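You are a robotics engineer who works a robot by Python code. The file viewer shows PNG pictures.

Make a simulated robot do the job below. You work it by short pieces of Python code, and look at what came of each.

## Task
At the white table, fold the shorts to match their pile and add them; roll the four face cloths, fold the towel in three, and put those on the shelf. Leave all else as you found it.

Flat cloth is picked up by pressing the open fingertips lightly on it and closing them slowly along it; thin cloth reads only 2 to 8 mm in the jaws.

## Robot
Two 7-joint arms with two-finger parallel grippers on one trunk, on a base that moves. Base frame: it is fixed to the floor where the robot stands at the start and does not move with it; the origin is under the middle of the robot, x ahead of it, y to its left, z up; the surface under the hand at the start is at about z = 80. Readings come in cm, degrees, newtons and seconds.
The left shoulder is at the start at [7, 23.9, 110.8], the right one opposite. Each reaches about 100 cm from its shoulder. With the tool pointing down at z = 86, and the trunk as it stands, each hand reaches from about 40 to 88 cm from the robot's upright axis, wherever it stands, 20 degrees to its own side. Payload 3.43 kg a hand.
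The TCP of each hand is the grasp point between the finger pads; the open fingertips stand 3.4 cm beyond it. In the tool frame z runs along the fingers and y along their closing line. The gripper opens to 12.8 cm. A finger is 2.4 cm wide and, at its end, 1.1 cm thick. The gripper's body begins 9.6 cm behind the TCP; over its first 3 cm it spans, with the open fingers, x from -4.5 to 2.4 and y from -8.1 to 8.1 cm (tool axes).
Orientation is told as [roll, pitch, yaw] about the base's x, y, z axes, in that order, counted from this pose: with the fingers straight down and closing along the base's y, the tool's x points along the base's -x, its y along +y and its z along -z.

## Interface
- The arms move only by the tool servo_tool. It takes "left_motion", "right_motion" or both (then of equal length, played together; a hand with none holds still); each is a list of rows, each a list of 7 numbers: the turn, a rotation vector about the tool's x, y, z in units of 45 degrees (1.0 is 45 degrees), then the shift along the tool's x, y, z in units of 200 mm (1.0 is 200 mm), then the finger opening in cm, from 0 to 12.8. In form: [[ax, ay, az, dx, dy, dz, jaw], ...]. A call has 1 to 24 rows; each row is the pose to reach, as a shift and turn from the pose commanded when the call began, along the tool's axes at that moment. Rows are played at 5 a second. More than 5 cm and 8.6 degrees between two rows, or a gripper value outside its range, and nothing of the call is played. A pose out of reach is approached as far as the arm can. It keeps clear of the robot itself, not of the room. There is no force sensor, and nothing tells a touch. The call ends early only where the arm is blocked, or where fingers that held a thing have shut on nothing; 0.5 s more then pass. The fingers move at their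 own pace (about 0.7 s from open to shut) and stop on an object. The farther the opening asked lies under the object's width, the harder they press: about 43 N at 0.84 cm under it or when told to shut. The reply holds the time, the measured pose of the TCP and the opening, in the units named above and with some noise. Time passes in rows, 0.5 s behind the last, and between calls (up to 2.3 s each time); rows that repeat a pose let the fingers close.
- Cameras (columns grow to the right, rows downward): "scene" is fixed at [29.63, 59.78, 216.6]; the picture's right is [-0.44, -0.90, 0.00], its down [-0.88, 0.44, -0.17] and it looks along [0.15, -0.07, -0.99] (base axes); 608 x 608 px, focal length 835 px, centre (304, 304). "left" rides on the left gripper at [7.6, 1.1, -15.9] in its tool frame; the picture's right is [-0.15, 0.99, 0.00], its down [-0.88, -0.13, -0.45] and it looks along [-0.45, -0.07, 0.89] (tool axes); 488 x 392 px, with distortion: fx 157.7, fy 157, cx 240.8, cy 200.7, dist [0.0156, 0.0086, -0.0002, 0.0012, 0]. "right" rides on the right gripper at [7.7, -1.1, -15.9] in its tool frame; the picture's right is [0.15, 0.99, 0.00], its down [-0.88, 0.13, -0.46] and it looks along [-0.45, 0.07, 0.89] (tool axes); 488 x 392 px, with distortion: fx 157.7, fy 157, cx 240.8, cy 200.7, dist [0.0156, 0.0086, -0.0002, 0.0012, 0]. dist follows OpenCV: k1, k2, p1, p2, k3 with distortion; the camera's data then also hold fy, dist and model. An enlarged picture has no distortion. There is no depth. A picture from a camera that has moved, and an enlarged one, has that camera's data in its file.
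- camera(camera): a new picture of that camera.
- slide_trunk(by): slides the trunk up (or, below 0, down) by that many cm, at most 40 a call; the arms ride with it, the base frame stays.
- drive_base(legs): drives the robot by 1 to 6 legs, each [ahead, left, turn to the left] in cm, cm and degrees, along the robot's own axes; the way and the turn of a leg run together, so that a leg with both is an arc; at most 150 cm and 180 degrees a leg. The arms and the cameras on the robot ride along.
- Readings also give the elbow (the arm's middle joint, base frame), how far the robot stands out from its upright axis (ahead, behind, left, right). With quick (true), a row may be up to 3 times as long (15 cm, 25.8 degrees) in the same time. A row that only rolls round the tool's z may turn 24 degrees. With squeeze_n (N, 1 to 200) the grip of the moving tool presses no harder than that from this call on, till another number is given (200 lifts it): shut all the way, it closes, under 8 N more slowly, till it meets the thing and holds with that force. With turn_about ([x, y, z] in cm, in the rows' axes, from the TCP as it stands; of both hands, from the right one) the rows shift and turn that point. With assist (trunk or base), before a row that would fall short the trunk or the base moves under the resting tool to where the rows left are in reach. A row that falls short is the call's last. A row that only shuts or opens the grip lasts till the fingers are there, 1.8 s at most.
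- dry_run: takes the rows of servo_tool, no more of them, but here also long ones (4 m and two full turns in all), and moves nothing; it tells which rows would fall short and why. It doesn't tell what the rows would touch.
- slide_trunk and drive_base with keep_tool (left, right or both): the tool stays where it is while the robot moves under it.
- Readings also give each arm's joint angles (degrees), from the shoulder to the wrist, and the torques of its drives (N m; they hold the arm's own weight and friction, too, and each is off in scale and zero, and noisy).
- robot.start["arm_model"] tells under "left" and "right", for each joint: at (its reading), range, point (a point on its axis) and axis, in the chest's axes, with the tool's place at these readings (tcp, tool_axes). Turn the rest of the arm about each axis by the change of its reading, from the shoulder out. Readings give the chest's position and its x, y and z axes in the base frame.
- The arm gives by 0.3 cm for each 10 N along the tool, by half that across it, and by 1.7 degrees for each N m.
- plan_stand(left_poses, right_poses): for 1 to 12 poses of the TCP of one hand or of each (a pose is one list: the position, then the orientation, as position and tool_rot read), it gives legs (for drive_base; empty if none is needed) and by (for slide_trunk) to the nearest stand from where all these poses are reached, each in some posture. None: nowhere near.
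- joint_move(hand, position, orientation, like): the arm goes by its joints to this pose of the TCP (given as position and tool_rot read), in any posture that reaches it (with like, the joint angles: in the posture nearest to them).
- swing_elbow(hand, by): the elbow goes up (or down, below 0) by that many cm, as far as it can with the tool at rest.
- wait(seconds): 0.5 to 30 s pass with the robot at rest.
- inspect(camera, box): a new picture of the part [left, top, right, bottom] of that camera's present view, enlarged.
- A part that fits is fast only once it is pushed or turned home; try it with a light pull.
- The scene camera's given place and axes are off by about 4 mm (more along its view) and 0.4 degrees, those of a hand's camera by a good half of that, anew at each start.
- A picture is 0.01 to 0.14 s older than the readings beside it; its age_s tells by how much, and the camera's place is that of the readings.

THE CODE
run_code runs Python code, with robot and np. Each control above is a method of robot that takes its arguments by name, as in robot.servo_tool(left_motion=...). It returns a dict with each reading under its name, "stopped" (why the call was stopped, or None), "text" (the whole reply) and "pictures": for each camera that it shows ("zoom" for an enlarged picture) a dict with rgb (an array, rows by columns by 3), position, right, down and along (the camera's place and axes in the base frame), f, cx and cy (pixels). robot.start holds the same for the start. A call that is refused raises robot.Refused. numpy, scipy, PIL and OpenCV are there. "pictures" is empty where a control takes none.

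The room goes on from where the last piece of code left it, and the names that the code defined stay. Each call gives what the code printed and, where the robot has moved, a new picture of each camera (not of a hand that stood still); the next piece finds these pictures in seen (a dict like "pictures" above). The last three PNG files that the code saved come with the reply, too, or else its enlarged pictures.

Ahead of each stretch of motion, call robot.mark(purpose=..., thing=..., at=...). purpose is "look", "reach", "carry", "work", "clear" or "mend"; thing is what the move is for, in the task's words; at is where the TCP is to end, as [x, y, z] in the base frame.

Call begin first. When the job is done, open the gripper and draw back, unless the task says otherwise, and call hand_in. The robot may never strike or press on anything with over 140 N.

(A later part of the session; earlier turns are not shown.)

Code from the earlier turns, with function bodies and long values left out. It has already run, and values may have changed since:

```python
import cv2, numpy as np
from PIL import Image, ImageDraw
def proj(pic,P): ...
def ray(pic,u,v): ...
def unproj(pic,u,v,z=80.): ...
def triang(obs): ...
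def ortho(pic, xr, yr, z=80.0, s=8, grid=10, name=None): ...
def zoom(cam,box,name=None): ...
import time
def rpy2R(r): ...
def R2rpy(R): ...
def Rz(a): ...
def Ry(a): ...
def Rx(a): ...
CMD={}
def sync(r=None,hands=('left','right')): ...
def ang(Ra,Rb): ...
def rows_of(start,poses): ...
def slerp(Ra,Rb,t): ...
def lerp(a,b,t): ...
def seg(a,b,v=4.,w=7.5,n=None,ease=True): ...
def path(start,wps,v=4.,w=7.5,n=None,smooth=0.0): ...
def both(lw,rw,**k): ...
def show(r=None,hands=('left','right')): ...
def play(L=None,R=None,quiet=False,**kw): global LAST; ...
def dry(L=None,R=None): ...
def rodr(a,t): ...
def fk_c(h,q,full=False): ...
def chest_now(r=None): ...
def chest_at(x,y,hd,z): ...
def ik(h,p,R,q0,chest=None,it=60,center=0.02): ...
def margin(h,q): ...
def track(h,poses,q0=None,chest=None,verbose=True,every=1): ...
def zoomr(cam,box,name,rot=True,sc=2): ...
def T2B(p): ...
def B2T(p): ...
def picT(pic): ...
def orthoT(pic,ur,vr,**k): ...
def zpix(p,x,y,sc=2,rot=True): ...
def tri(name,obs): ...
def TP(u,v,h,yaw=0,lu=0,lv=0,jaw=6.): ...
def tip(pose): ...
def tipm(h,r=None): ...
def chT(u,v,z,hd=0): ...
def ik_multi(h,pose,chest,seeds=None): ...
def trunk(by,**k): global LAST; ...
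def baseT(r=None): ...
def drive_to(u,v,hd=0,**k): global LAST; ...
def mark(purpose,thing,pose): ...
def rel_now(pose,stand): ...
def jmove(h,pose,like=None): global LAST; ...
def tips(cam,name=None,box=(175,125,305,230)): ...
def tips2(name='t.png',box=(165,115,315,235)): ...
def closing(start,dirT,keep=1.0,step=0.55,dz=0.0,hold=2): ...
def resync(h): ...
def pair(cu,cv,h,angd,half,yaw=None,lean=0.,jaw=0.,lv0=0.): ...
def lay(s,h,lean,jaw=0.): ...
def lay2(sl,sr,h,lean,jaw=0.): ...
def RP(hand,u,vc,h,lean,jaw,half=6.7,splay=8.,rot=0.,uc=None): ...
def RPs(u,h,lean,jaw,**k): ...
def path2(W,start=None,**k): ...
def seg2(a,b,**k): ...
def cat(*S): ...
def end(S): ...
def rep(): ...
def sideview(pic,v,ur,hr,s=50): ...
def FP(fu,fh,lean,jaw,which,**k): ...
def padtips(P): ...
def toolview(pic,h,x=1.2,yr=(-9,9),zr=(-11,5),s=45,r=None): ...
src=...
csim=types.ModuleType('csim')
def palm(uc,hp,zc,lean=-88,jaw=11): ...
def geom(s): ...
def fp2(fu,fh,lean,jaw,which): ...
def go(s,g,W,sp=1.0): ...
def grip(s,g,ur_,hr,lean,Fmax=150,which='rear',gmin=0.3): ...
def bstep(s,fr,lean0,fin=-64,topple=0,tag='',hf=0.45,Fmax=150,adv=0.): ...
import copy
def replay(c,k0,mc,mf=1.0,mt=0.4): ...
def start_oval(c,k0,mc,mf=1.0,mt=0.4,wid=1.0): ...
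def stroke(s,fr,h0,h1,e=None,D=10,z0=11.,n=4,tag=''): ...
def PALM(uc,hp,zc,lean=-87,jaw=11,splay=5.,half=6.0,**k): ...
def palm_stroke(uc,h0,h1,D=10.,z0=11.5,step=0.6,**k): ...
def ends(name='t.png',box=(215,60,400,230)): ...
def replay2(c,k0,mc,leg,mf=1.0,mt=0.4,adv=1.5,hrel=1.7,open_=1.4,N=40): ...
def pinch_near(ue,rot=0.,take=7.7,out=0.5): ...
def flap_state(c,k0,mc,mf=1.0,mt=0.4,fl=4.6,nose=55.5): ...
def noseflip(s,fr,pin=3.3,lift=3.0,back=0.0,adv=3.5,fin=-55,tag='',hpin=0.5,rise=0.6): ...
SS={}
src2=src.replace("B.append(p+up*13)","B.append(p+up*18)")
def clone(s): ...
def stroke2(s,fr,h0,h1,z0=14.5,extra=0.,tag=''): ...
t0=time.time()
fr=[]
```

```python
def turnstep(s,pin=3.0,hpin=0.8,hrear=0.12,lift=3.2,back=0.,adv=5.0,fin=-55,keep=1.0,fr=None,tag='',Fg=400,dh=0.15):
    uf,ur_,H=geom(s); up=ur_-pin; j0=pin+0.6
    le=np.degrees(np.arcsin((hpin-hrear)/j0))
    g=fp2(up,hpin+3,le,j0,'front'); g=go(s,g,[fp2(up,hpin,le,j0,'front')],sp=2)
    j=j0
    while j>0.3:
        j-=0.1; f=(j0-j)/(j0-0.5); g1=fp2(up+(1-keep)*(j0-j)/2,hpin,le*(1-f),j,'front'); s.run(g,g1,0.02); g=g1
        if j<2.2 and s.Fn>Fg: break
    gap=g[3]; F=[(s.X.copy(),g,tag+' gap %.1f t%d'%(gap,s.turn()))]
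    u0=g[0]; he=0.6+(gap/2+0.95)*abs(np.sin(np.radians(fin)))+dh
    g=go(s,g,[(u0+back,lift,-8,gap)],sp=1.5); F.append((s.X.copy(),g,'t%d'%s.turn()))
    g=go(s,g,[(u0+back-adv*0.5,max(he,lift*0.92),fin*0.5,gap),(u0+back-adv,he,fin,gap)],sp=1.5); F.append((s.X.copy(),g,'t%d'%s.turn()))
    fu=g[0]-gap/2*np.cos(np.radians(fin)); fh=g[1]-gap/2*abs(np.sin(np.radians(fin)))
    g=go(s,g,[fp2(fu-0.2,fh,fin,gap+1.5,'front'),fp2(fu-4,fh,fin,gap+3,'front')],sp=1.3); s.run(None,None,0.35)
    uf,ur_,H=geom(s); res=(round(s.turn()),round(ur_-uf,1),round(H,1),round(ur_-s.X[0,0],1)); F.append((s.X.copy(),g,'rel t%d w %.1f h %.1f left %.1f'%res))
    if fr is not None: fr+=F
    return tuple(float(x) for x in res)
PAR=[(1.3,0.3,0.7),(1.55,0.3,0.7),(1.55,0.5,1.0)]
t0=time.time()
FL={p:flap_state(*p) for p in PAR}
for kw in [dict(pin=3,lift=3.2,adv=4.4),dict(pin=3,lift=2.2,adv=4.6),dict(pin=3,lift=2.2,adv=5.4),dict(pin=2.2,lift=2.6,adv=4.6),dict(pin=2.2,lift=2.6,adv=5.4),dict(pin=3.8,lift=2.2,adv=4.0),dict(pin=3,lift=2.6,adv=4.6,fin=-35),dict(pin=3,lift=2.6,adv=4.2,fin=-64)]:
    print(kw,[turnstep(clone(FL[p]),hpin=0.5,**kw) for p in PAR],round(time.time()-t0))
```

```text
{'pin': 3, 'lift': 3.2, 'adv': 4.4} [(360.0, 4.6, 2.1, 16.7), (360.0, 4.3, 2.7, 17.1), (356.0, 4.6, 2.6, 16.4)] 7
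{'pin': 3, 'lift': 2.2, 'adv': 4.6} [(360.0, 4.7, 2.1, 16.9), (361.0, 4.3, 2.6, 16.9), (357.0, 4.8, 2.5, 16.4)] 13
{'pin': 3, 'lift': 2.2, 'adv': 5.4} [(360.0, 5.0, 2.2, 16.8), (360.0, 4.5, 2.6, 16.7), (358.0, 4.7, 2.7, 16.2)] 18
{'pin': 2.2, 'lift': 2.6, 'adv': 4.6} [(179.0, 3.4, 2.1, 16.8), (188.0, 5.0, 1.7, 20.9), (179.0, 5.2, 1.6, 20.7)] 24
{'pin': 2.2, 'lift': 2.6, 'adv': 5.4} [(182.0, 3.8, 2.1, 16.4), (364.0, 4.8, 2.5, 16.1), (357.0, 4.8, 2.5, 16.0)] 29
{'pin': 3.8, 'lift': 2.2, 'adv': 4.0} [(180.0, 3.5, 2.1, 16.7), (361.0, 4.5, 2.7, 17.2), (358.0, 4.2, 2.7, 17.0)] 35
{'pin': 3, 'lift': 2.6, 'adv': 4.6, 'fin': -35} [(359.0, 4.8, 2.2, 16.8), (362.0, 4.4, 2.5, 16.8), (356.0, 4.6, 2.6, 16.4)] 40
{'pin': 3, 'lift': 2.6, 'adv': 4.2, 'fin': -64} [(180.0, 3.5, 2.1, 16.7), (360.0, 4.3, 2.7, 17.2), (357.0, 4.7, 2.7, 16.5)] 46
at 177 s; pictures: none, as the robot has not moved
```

```python
t0=time.time(); S1={}
for p in PAR:
    s=clone(FL[p]); print(turnstep(s,hpin=0.5,pin=3,lift=2.8,adv=4.8)); S1[p]=s
V2_=[dict(pin=3,hpin=0.8,lift=3.2,adv=5),dict(pin=3,hpin=0.8,lift=3.2,adv=6),dict(pin=3,hpin=0.8,lift=3.2,adv=4),dict(pin=3.8,hpin=0.75,lift=3,adv=4.5),dict(pin=5.2,hpin=0.45,lift=2,adv=2,fin=-62,keep=0),dict(pin=5.2,hpin=0.45,lift=2.5,adv=3.5,fin=-62,keep=0),dict(pin=5.2,hpin=0.45,lift=2.5,adv=3.5,fin=-62,keep=1),dict(pin=5.2,hpin=0.45,lift=2.0,adv=3.0,fin=-62,keep=0,Fg=30)]
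fr=[]
for kw in V2_:
    print(kw,[turnstep(clone(S1[p]),fr=fr if p==PAR[2] else None,**kw) for p in PAR],round(time.time()-t0))
csim.draw(fr,cols=4,ur=(34,58),s=13,H=7)
```

```text
(360.0, 4.7, 2.1, 16.9)
(360.0, 4.4, 2.6, 17.2)
(357.0, 4.6, 2.6, 16.2)
{'pin': 3, 'hpin': 0.8, 'lift': 3.2, 'adv': 5} [(369.0, 5.1, 2.1, 15.7), (383.0, 4.6, 2.9, 15.7), (515.0, 4.2, 3.4, 13.2)] 12
{'pin': 3, 'hpin': 0.8, 'lift': 3.2, 'adv': 6} [(544.0, 5.1, 2.3, 13.2), (377.0, 5.1, 2.7, 14.8), (538.0, 4.8, 3.0, 11.9)] 18
{'pin': 3, 'hpin': 0.8, 'lift': 3.2, 'adv': 4} [(363.0, 5.0, 2.2, 16.0), (375.0, 4.4, 2.8, 16.3), (507.0, 4.2, 3.3, 13.4)] 23
{'pin': 3.8, 'hpin': 0.75, 'lift': 3, 'adv': 4.5} [(369.0, 5.0, 2.2, 15.9), (366.0, 6.0, 2.7, 13.5), (358.0, 5.5, 3.1, 14.1)] 30
{'pin': 5.2, 'hpin': 0.45, 'lift': 2, 'adv': 2, 'fin': -62, 'keep': 0} [(362.0, 4.8, 2.1, 18.3), (366.0, 4.9, 2.8, 16.7), (370.0, 5.4, 2.8, 14.4)] 36
{'pin': 5.2, 'hpin': 0.45, 'lift': 2.5, 'adv': 3.5, 'fin': -62, 'keep': 0} [(362.0, 5.8, 1.9, 16.5), (366.0, 6.4, 2.5, 15.0), (383.0, 6.1, 2.5, 13.2)] 43
{'pin': 5.2, 'hpin': 0.45, 'lift': 2.5, 'adv': 3.5, 'fin': -62, 'keep': 1} [(360.0, 6.3, 1.8, 14.9), (366.0, 5.5, 2.7, 15.2), (375.0, 5.7, 2.7, 13.8)] 51
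{'pin': 5.2, 'hpin': 0.45, 'lift': 2.0, 'adv': 3.0, 'fin': -62, 'keep': 0, 'Fg': 30} [(363.0, 5.1, 2.1, 16.7), (366.0, 5.0, 2.8, 16.0), (368.0, 5.0, 3.5, 15.5)] 57
at 177 s; pictures: sim.png
```

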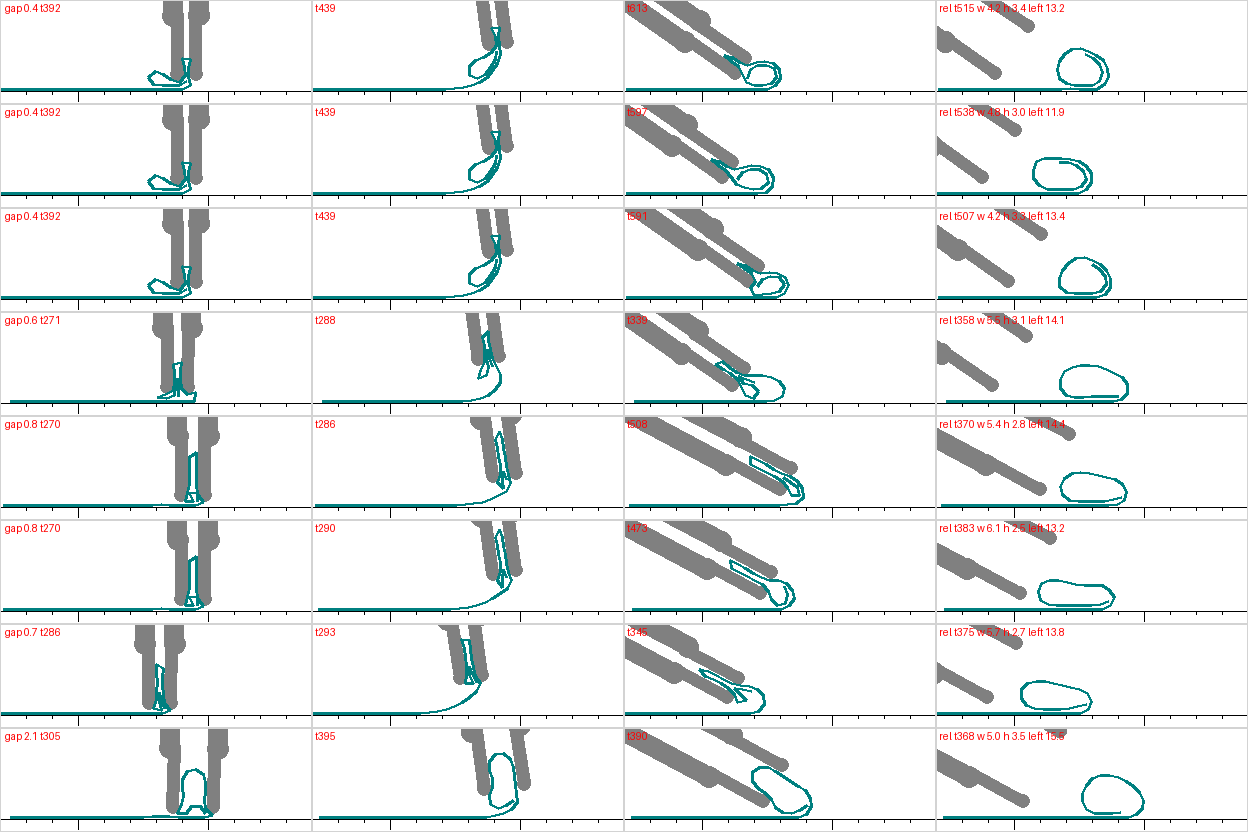

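```python
t0=time.time(); S2={}
V2_=[dict(pin=2.6,hpin=0.55,lift=3.4,adv=5.5),dict(pin=3,hpin=0.55,lift=3.4,adv=6.5),dict(pin=3,hpin=0.55,lift=4.2,adv=6.5,back=1),dict(pin=2.2,hpin=0.6,lift=3.8,adv=6.5),dict(pin=3,hpin=0.8,lift=3.2,adv=7)]
for i,kw in enumerate(V2_):
    out=[]
    for p in PAR:
        s=clone(S1[p]); out.append(turnstep(s,**kw)); S2[i,p]=s
    print(kw,out,round(time.time()-t0))
fr=[]
for p in PAR:
    best=max([S2[i,p] for i in range(len(V2_))],key=lambda s:s.turn())
    for h0,h1 in ((2.0,2.4),(1.6,2.0)):
        stroke2(clone(best),fr,h0,h1,z0=11.5,tag='%s %s'%(p[:2],(h0,h1)))
csim.draw(fr,cols=5,ur=(30,56),s=11,H=6); print(time.time()-t0)
```

```text
{'pin': 2.6, 'hpin': 0.55, 'lift': 3.4, 'adv': 5.5} [(531.0, 5.2, 2.5, 13.2), (509.0, 4.6, 3.1, 13.2), (495.0, 4.9, 3.6, 11.9)] 5
{'pin': 3, 'hpin': 0.55, 'lift': 3.4, 'adv': 6.5} [(363.0, 6.1, 1.9, 14.1), (368.0, 5.9, 2.5, 14.0), (526.0, 5.7, 2.8, 11.2)] 12
{'pin': 3, 'hpin': 0.55, 'lift': 4.2, 'adv': 6.5, 'back': 1} [(362.0, 6.6, 1.8, 13.3), (367.0, 6.1, 2.5, 13.3), (380.0, 6.3, 2.8, 12.2)] 19
{'pin': 2.2, 'hpin': 0.6, 'lift': 3.8, 'adv': 6.5} [(549.0, 5.3, 2.2, 12.7), (521.0, 5.2, 2.9, 12.4), (462.0, 5.6, 3.1, 12.3)] 26
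{'pin': 3, 'hpin': 0.8, 'lift': 3.2, 'adv': 7} [(534.0, 5.5, 2.4, 12.7), (377.0, 5.8, 2.6, 13.9), (541.0, 5.4, 2.8, 11.5)] 32
51.63029146194458
at 177 s; pictures: sim.png
```

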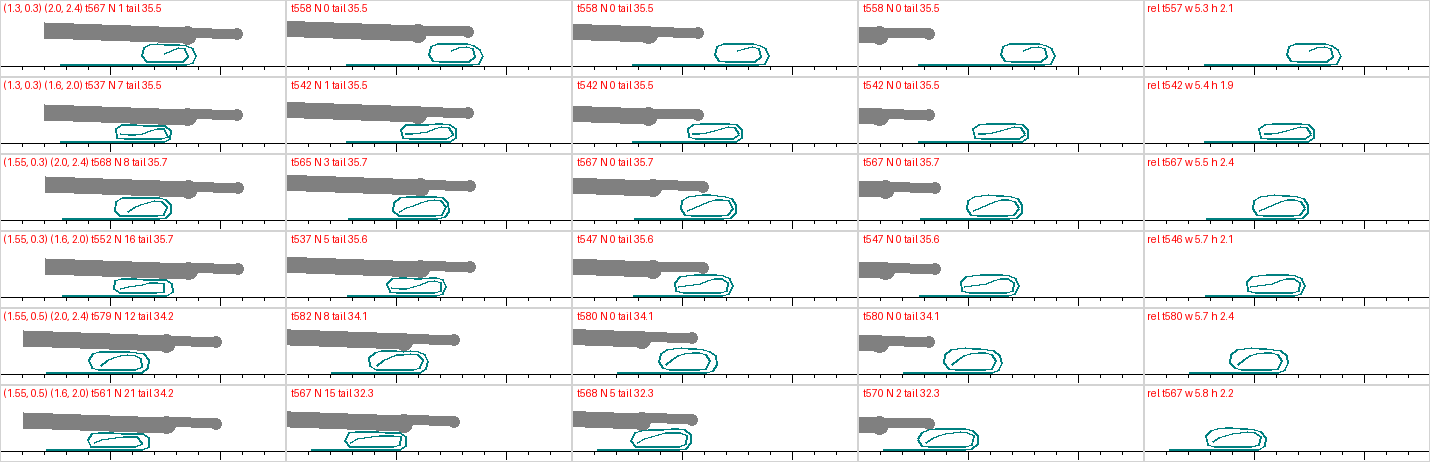

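```python
print('tail L',np.round(B2T(unproj(seen['left'],80.5,166,80.3)),1),'tail R',np.round(B2T(unproj(seen['right'],409.5,230,80.3)),1))
a=zoom('left',(60,110,290,250)); b=zoom('right',(200,110,430,280))
i1=orthoT(a,(32,60),(-16,4),z=80.3,s=22,grid=2); i2=orthoT(b,(32,60),(-30,-10),z=80.3,s=22,grid=2)
Image.fromarray(np.hstack([i1,i2])).save('o1.png')
zs=zoom('scene',(470,80,608,290)); orthoT(zs,(32,60),(-28,4),z=80.8,name='o2.png',s=24,grid=2)
```

```text
tail L [36.6  0.5 80.3] tail R [ 34.3 -25.3  80.3]
at 177 s; pictures: o1.png, o2.png
```

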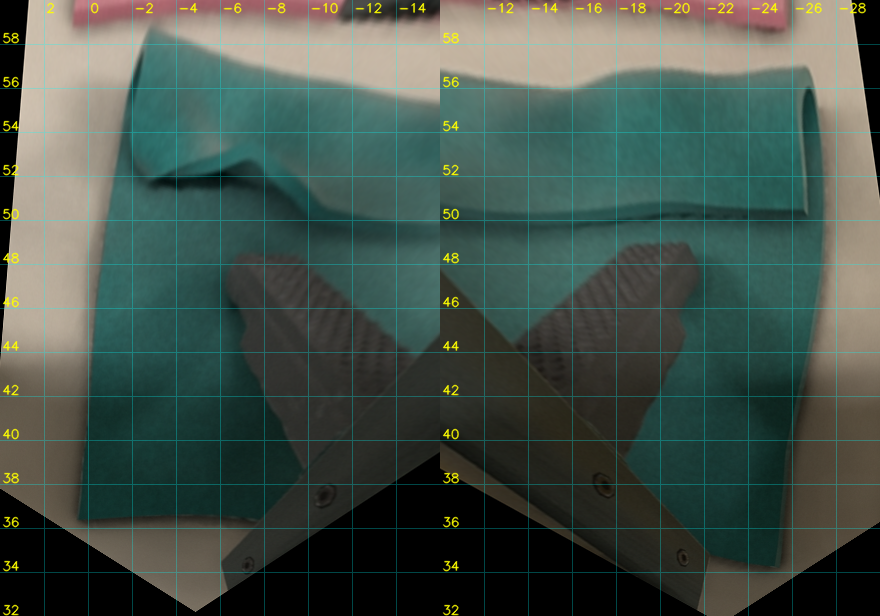

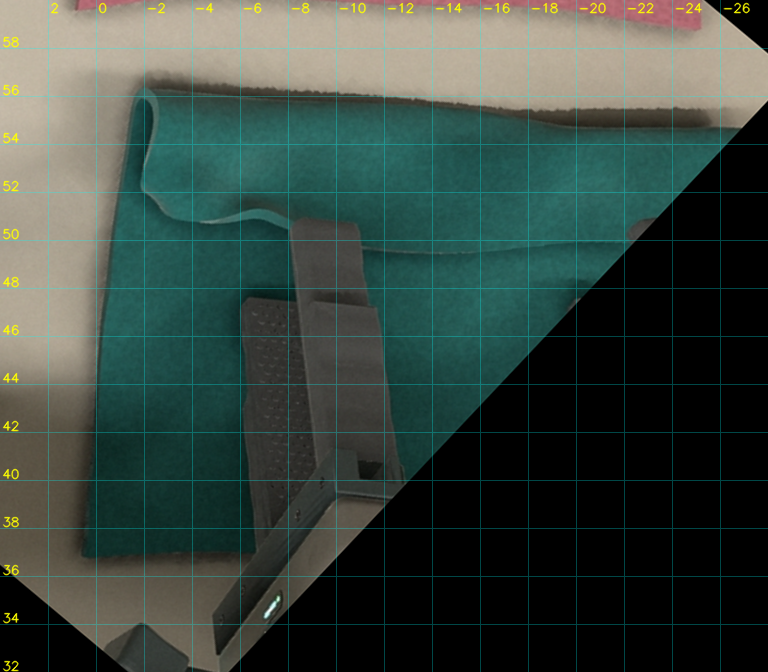

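```python
class Fr:
    """rolling frame: origin on the nose line at the cloth's middle, turned by rot"""
    def __init__(s,u,v,rot,half=6.7): s.u,s.v,s.rot,s.half=u,v,rot,half; s.e=np.array([np.cos(np.radians(rot)),np.sin(np.radians(rot))])
    def P(s,d,h,lean,jaw):
        c=np.array([s.u,s.v])+s.e*d
        return RP('left',c[0],c[1],h,lean,jaw,rot=s.rot,half=s.half),RP('right',c[0],c[1],h,lean,jaw,rot=s.rot,half=s.half)
    def F(s,d,h,lean,jaw,which='front',gap=None):
        g=fp2(d,h,lean,jaw if gap is None else gap,which); return s.P(g[0],g[1],lean,jaw)
def lst(W): return [w[0] for w in W],[w[1] for w in W]
def nose_approach(F,pin=3.0,hpin=0.6,hrear=0.3,clear=3.6,behind=0.7,via=None):
    j0=pin+behind; le=np.degrees(np.arcsin((hpin-hrear)/j0))
    W=(via or [])+[F.F(-pin,clear,le*0.5,j0),F.F(-pin,1.6,le,j0)]
    A=path2(W,v=2.2,smooth=1.0); B=seg2(end(A),F.F(-pin,hpin,le,j0),n=2)
    return cat(A,B),j0,le
def nose_close(F,pin,hpin,j0,le,gap=0.6):
    js=list(np.linspace(j0,1.3,max(2,int(np.ceil((j0-1.3)/0.55))+1))[1:])+[0.65,0.,0.,0.]
    return lst([F.F(-pin,hpin,le*(max(j,gap)-gap)/(j0-gap),j,gap=max(j,gap)) for j in js])
def nose_turn(F,pin,gap,lift=2.9,adv=5.0,fin=-55):
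    d0=-pin+gap/2; he=0.6+(gap/2+0.95)*abs(np.sin(np.radians(fin)))+0.25
    return path2([F.P(d0,lift,-8,0),F.P(d0-adv*0.5,max(he,lift*0.92),fin*0.5,0),F.P(d0-adv,he,fin,0)],v=1.0,w=7,smooth=0.6),(d0-adv,he,fin)
def nose_release(F,g,gap,back=3.8):
    d,he,fin=g; fu=d-gap/2*np.cos(np.radians(fin)); fh=he-gap/2*abs(np.sin(np.radians(fin)))
    A=path2([F.F(fu-0.15,fh,fin,gap+1.3)],n=2)
    return cat(A,path2([F.F(fu-back,fh+0.1,fin+6,gap+3.2)],start=end(A),n=5))
F=Fr(55.2,-14.2,-4.5)
S,j0,le=nose_approach(F,via=[F.F(-7.5,3.4,-35,4.2)])
S=cat(S,nose_close(F,3.0,0.6,j0,le)); d=dry(*S)
if 'short' not in d['text']:
    mark('work','face cloths',end(S)[1])
    play(*S,squeeze_n=12); rep()
    a,b=tips2(box=(195,115,285,205))
```

```text
every row is in reach
left [53.2, 5.83, 84.25] [0.1, -8.3, -80.8] gap 0.58 err [ 0.02 -0.09  0.28] 0.3 q [65.0, 26.5, -80.1, 102.3, 70.6, -85.1, -21.6] elb [32.4, 36.5, 107.3]
right [55.51, -8.24, 84.14] [-0.2, -8.5, 99.4] gap 1.15 err [0.04 0.   0.17] 0.6 q [55.3, 29.4, -67.8, 107.4, 64.2, -93.1, -15.9] elb [48.8, -44.5, 102.5]
t 181.4 base [0.19, -13.09, 14.0] chest [0.57, -12.88, 123.56] stopped None
tips [array([53.04, -7.42,  0.89]), array([ 52.03, -20.65,   0.78])] gaps 0.58 1.15
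at 181 s; pictures: scene, right, left, t.png
```

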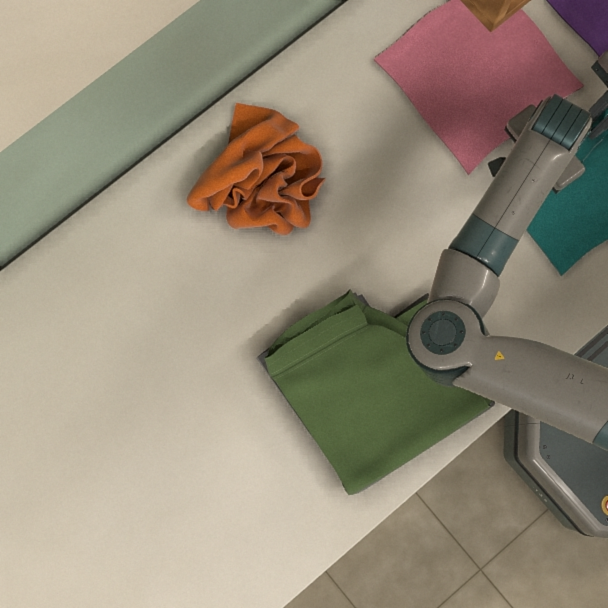

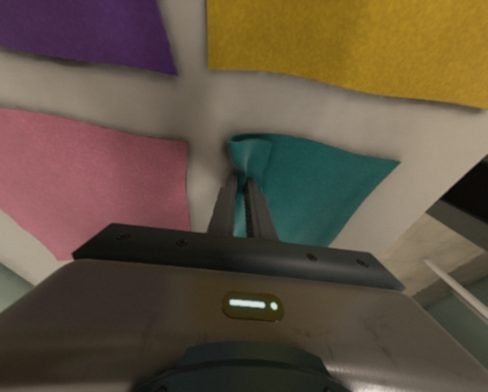

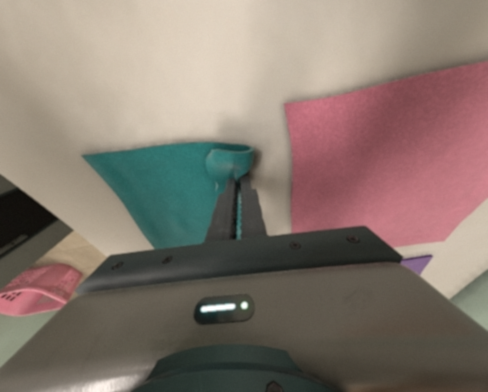

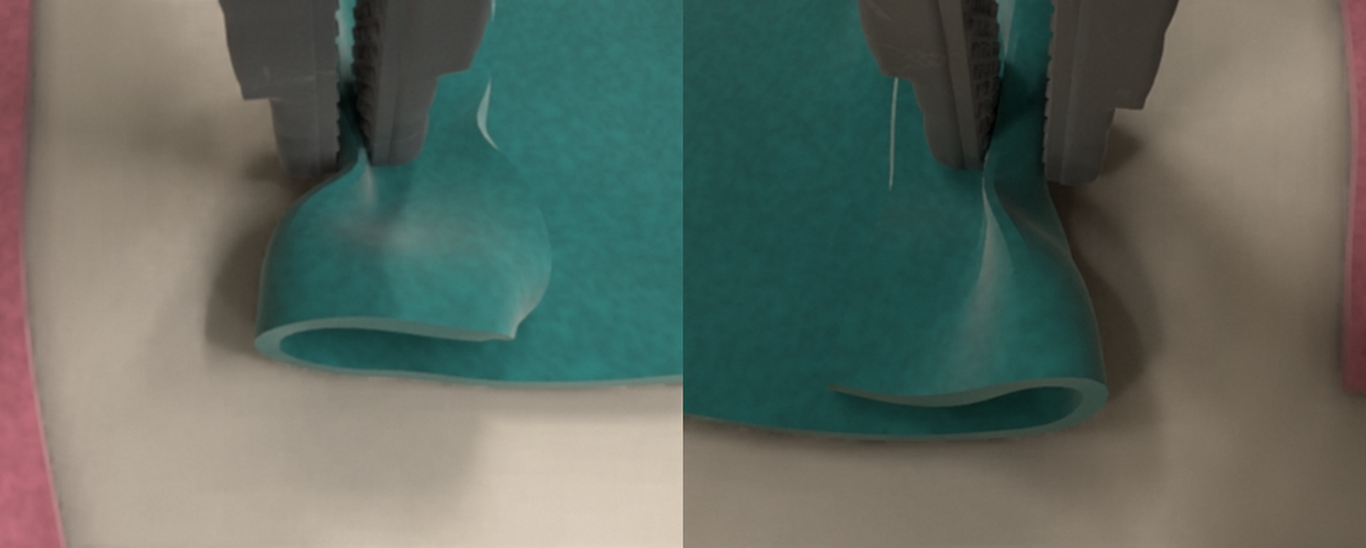

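```python
S,g=nose_turn(F,3.0,0.8,lift=4.0,adv=5.2)
play(*S); rep()
a,b=tips2(box=(180,100,305,205))
zs=zoom('scene',(480,100,608,228),'zs.png')
```

```text
left [45.44, 4.68, 83.9] [55.2, -4.7, -87.3] gap 0.5 err [0.02 0.02 0.01] 0.2 q [49.0, 32.6, -100.1, 134.5, -12.5, -91.0, 3.2] elb [23.5, 38.6, 98.3]
right [47.81, -9.55, 83.81] [-55.5, -4.6, 105.9] gap 1.14 err [ 0.09 -0.05 -0.08] 0.3 q [42.5, 31.1, -95.4, 135.4, -16.5, -100.7, 3.1] elb [42.4, -47.0, 95.11]
t 184.6 base [0.19, -13.09, 14.0] chest [0.52, -12.87, 123.54] stopped None
tips [array([47.97, -6.9 ,  1.97]), array([ 46.98, -20.33,   1.89])] gaps 0.5 1.14
at 185 s; pictures: scene, right, left, t.png, zs.png
```

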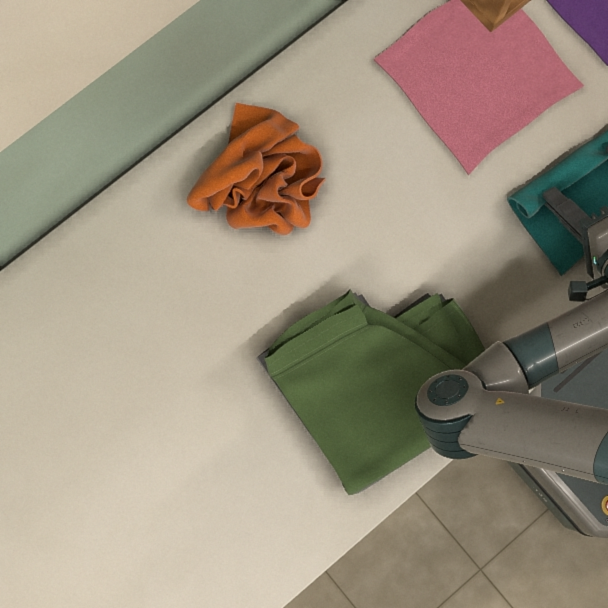

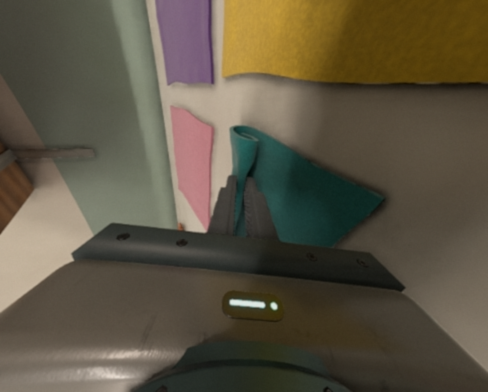

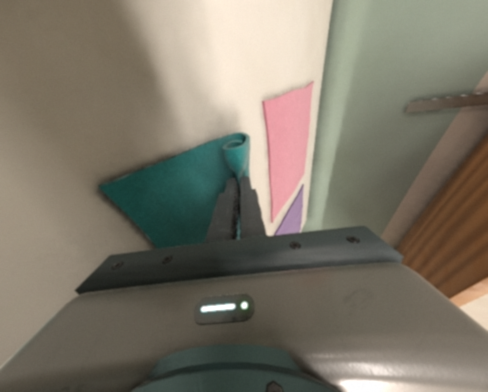

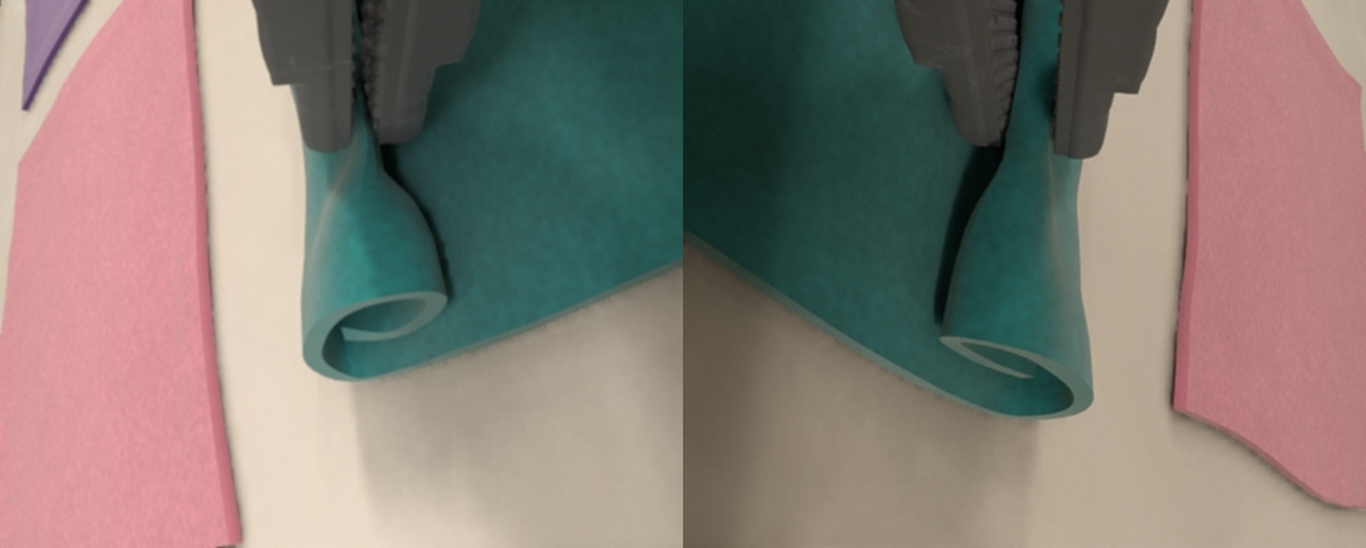

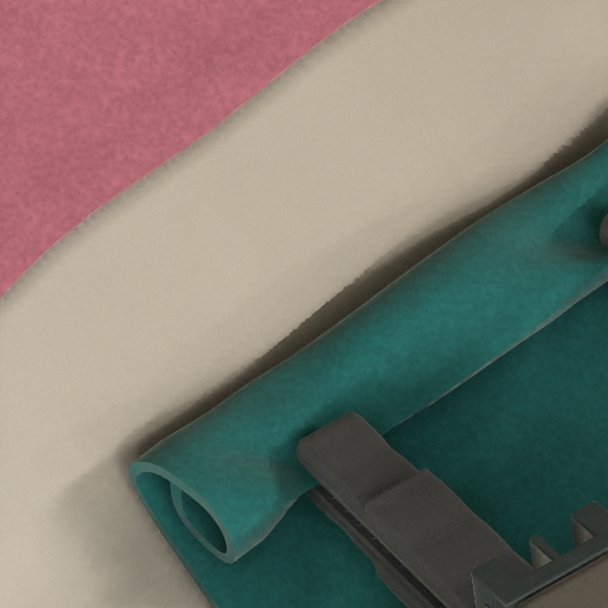

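```python
S=nose_release(F,g,0.8)
play(*S); rep()
a,b=ends(box=(210,110,290,250))
zs=zoom('scene',(480,100,608,290))
orthoT(zs,(32,60),(-28,4),z=81.2,name='o1.png',s=28,grid=2)
```

```text
left [42.92, 4.19, 85.46] [49.2, -5.0, -86.9] gap 3.95 err [-0.04 -0.08  0.01] 0.3 q [49.7, 31.9, -97.5, 139.9, -4.0, -96.6, 1.8] elb [24.3, 38.2, 98.6]
right [45.3, -9.94, 85.37] [-49.4, -5.4, 105.4] gap 4.02 err [ 0.05 -0.04 -0.08] 0.2 q [43.0, 29.9, -93.0, 140.7, -8.6, -106.3, 2.7] elb [42.8, -46.1, 95.1]
t 186.4 base [0.19, -13.09, 14.0] chest [0.51, -12.87, 123.52] stopped None
tips [array([45.19, -6.75,  3.25]), array([ 44.23, -20.1 ,   3.17])] gaps 3.95 4.02
at 186 s; pictures: scene, right, left, t.png, o1.png
```

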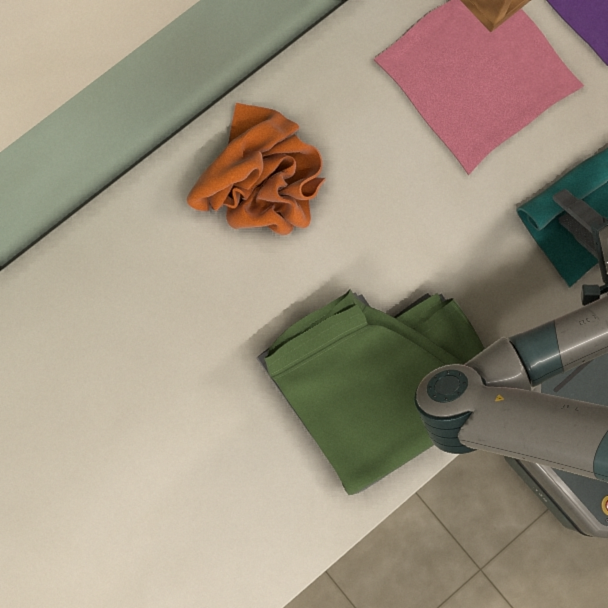

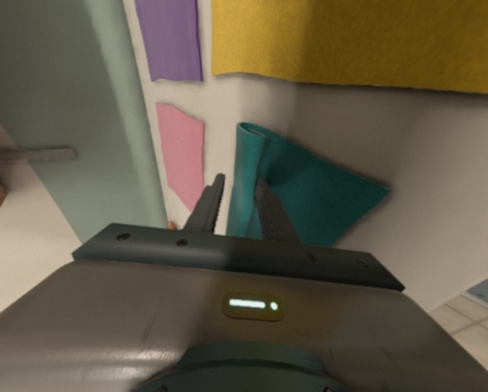

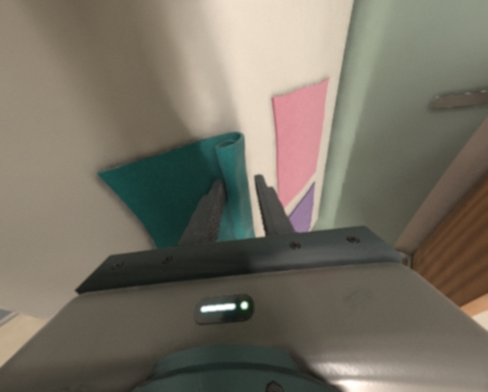

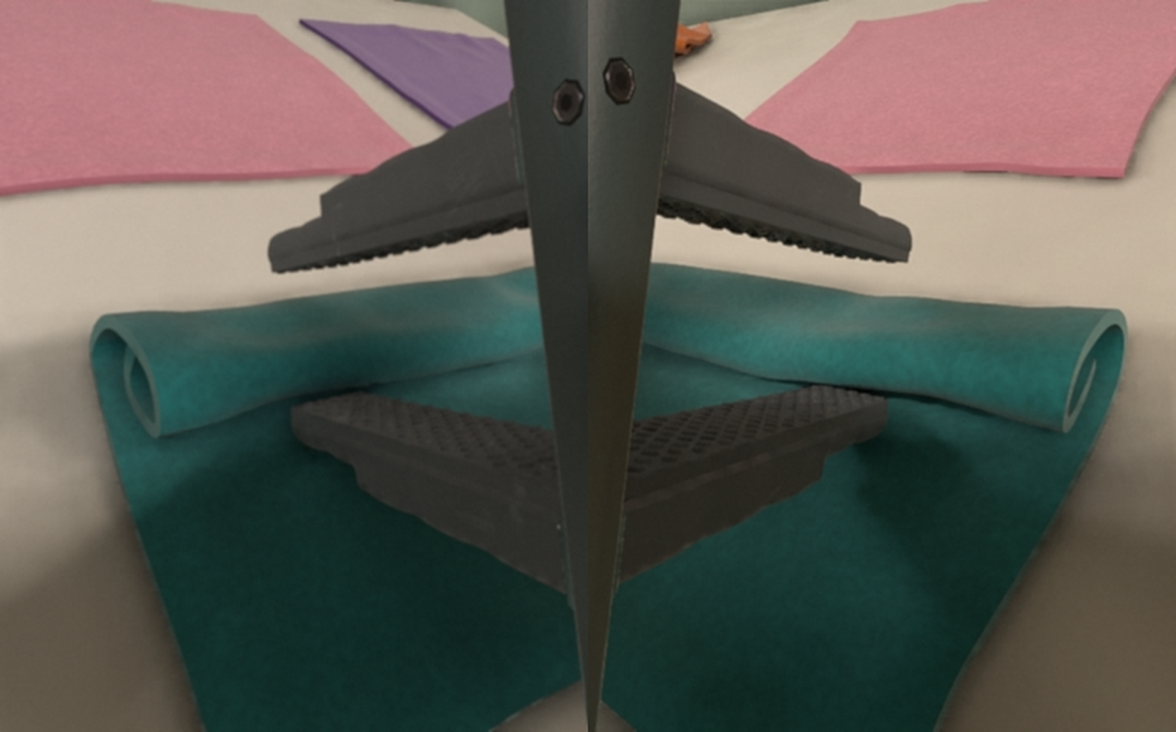

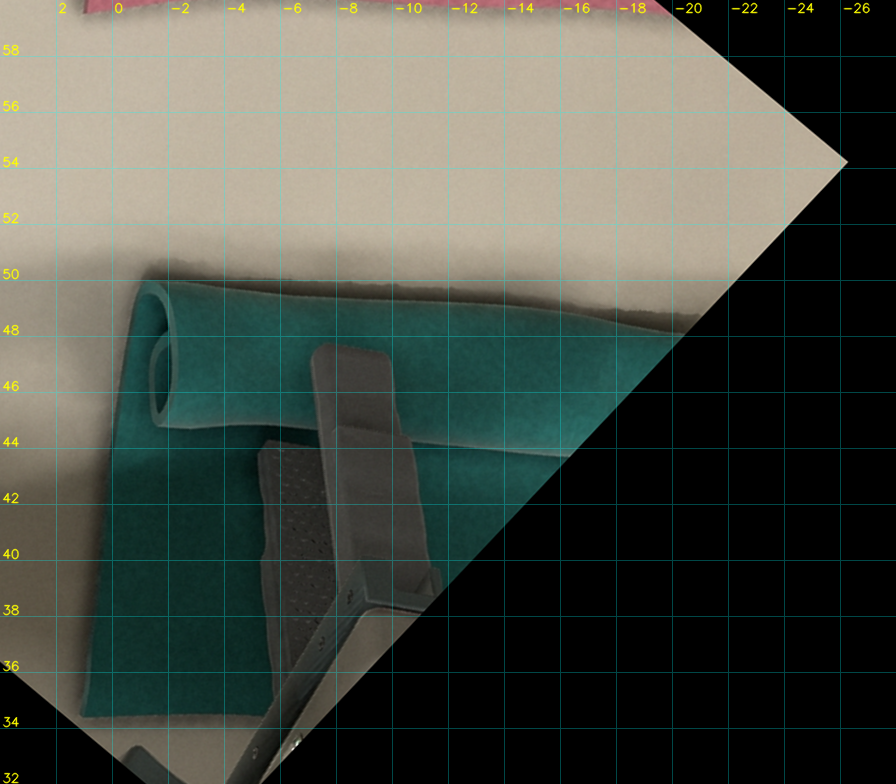

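```python
b_=baseT(); drive_to(-15,-13,0,keep_tool='both')
for h in CMD: CMD[h]=(CMD[h][0],CMD[h][1],4.0)
F=Fr(48.7,-13.9,-5.0); pin=2.7; hpin=0.87
S,j0,le=nose_approach(F,pin,hpin,clear=4.0,via=[F.F(-6.0,3.6,-32,4.0)])
S=cat(S,nose_close(F,pin,hpin,j0,le,gap=0.8)); d=dry(*S)
if 'short' not in d['text']:
    mark('work','face cloths',end(S)[1])
    play(*S,squeeze_n=12); rep()
    a,b=tips2(box=(195,115,285,205))
```

```text
left [43.11, 4.36, 85.45] [49.1, -5.0, -87.1] gap 3.95 err [0. 0. 0.] 0.0 q [57.6, 34.0, -92.2, 124.9, 7.4, -79.3, -1.4] elb [15.3, 37.0, 103.5]
right [45.47, -9.89, 85.34] [-49.4, -5.4, 105.1] gap 4.02 err [0. 0. 0.] 0.0 q [50.3, 30.9, -85.5, 125.8, 3.3, -90.4, -0.4] elb [34.5, -49.2, 99.2]
t 189.5 base [-11.29, -16.04, 13.7] chest [-10.98, -15.85, 123.53] stopped None
baseT [-14.8 -12.9   0. ]
every row is in reach
left [47.29, 4.68, 84.48] [0.3, -8.2, -81.4] gap 0.46 err [ 0.04 -0.09  0.24] 0.4 q [70.0, 24.7, -83.5, 91.0, 75.5, -81.0, -29.9] elb [23.1, 32.4, 110.2]
right [49.49, -9.39, 84.49] [0.1, -8.2, 98.7] gap 0.94 err [0.07 0.03 0.25] 0.2 q [59.7, 25.6, -68.7, 95.4, 66.4, -91.1, -22.2] elb [38.8, -44.6, 104.4]
t 194.6 base [-11.29, -16.03, 13.7] chest [-10.96, -15.87, 123.57] stopped None
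tips [array([47.03, -7.13,  1.11]), array([ 45.9 , -20.35,   1.12])] gaps 0.46 0.94
at 195 s; pictures: scene, right, left, t.png
```

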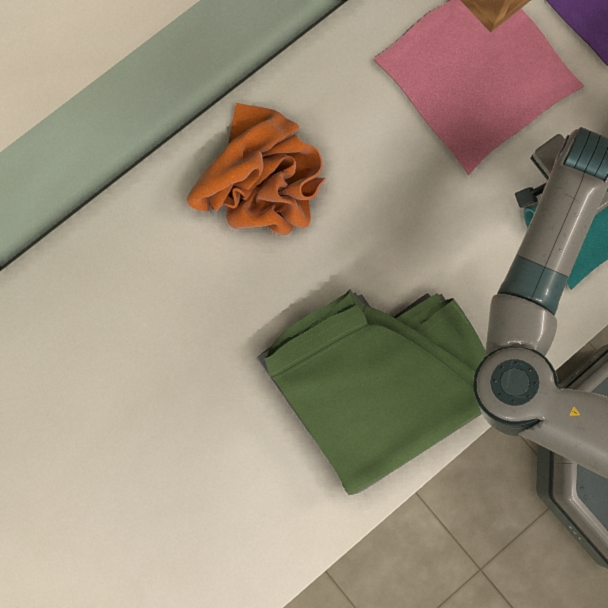

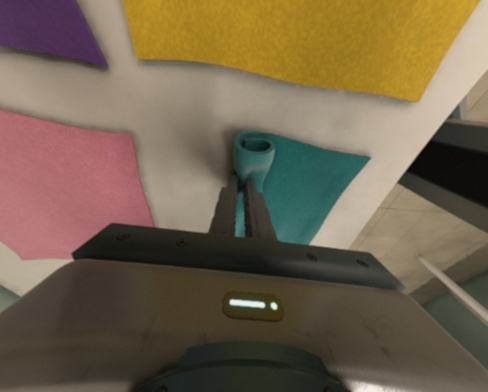

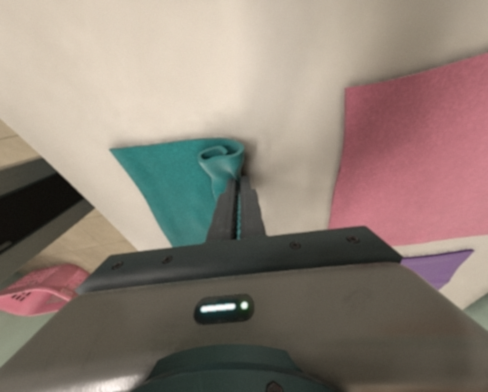

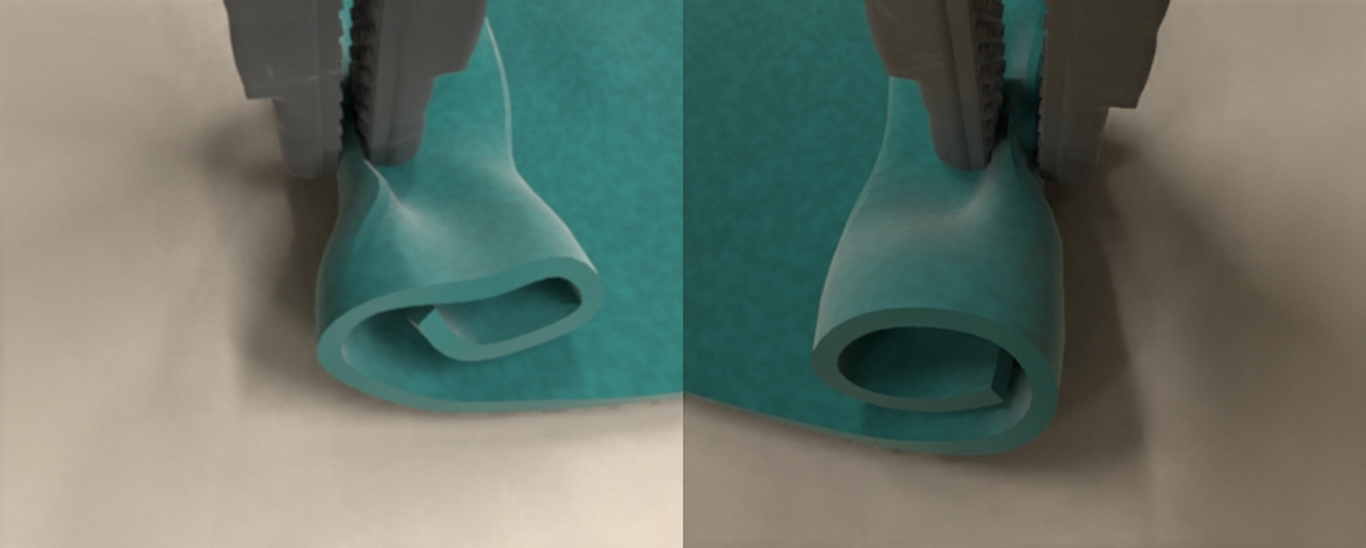

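```python
S,g=nose_turn(F,pin,0.8,lift=4.0,adv=5.0)
play(*S); rep()
a,b=tips2(box=(180,100,305,205))
zs=zoom('scene',(490,130,608,248),'zs.png')
```

```text
left [39.56, 3.49, 83.96] [55.2, -4.4, -87.9] gap 0.45 err [-0.02 -0.1   0.07] 0.2 q [52.7, 34.3, -96.7, 128.2, -6.8, -82.2, 2.1] elb [13.2, 36.7, 100.7]
right [41.79, -10.66, 83.94] [-55.3, -4.5, 105.3] gap 0.58 err [ 0.04 -0.07  0.05] 0.1 q [46.3, 30.4, -91.3, 128.6, -10.0, -94.3, 2.6] elb [32.6, -49.3, 96.9]
t 198.5 base [-11.29, -16.03, 13.7] chest [-11.03, -15.87, 123.57] stopped None
tips [array([41.97, -6.68,  2.03]), array([ 40.87, -20.02,   2.01])] gaps 0.45 0.58
at 198 s; pictures: scene, right, left, t.png, zs.png
```

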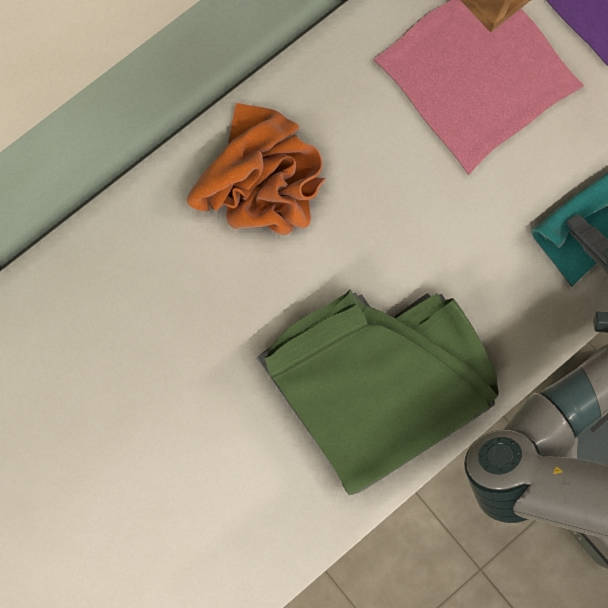

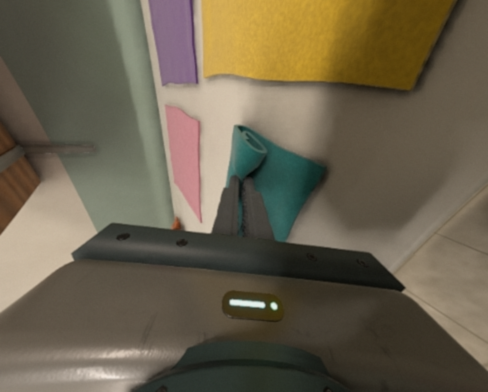

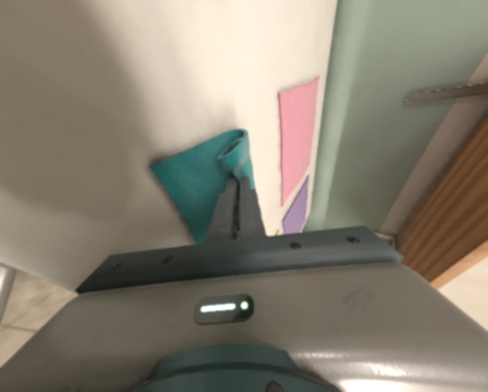

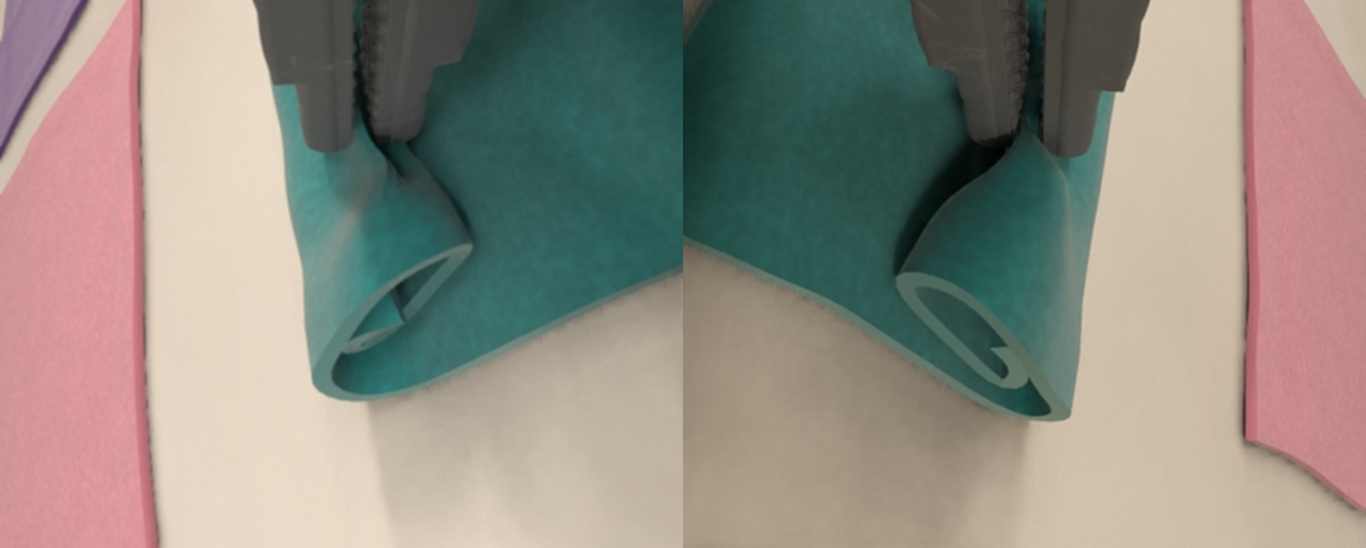

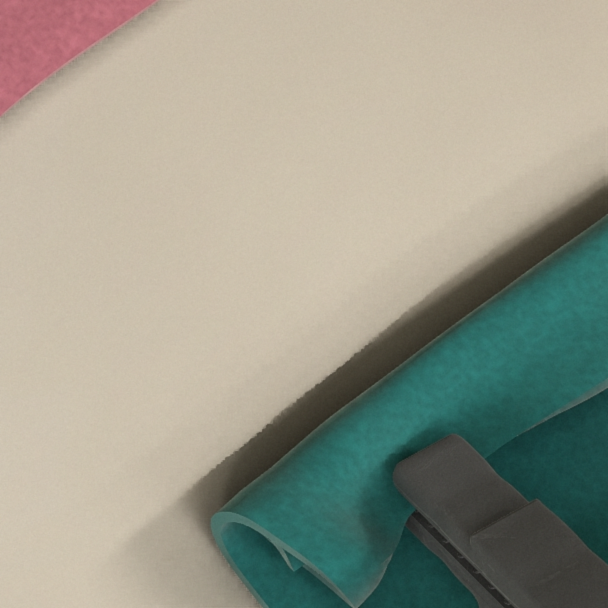

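```python
def nose_release(F,g,gap,back=3.6,up=0.6):
    d,he,fin=g; fu=d-gap/2*np.cos(np.radians(fin)); fh=he-gap/2*abs(np.sin(np.radians(fin)))
    A=path2([F.F(fu-0.15,fh+0.15,fin,gap+1.4)],n=2)
    return cat(A,path2([F.F(fu-back,fh+up,fin+8,gap+3.2)],start=end(A),n=5))
S=nose_release(F,g,0.7)
play(*S); rep()
a,b=ends(box=(210,110,290,250))
zs=zoom('scene',(490,130,608,300))
orthoT(zs,(28,52),(-24,4),z=81.4,name='o1.png',s=28,grid=2)
```

```text
left [37.41, 3.16, 86.04] [47.4, -5.2, -87.3] gap 3.95 err [-0.02 -0.11  0.05] 0.3 q [56.2, 34.4, -94.6, 133.4, 5.9, -86.9, 1.0] elb [14.5, 37.1, 102.7]
right [39.65, -10.95, 86.05] [-47.1, -5.4, 104.6] gap 3.87 err [ 0.05 -0.03  0.06] 0.2 q [48.5, 29.9, -87.5, 133.8, 2.6, -99.6, 1.8] elb [33.7, -48.7, 98.0]
t 200.2 base [-11.29, -16.03, 13.7] chest [-11.03, -15.86, 123.58] stopped None
tips [array([39.51, -6.47,  3.75]), array([ 38.42, -19.77,   3.75])] gaps 3.95 3.87
at 200 s; pictures: scene, right, left, t.png, o1.png
```

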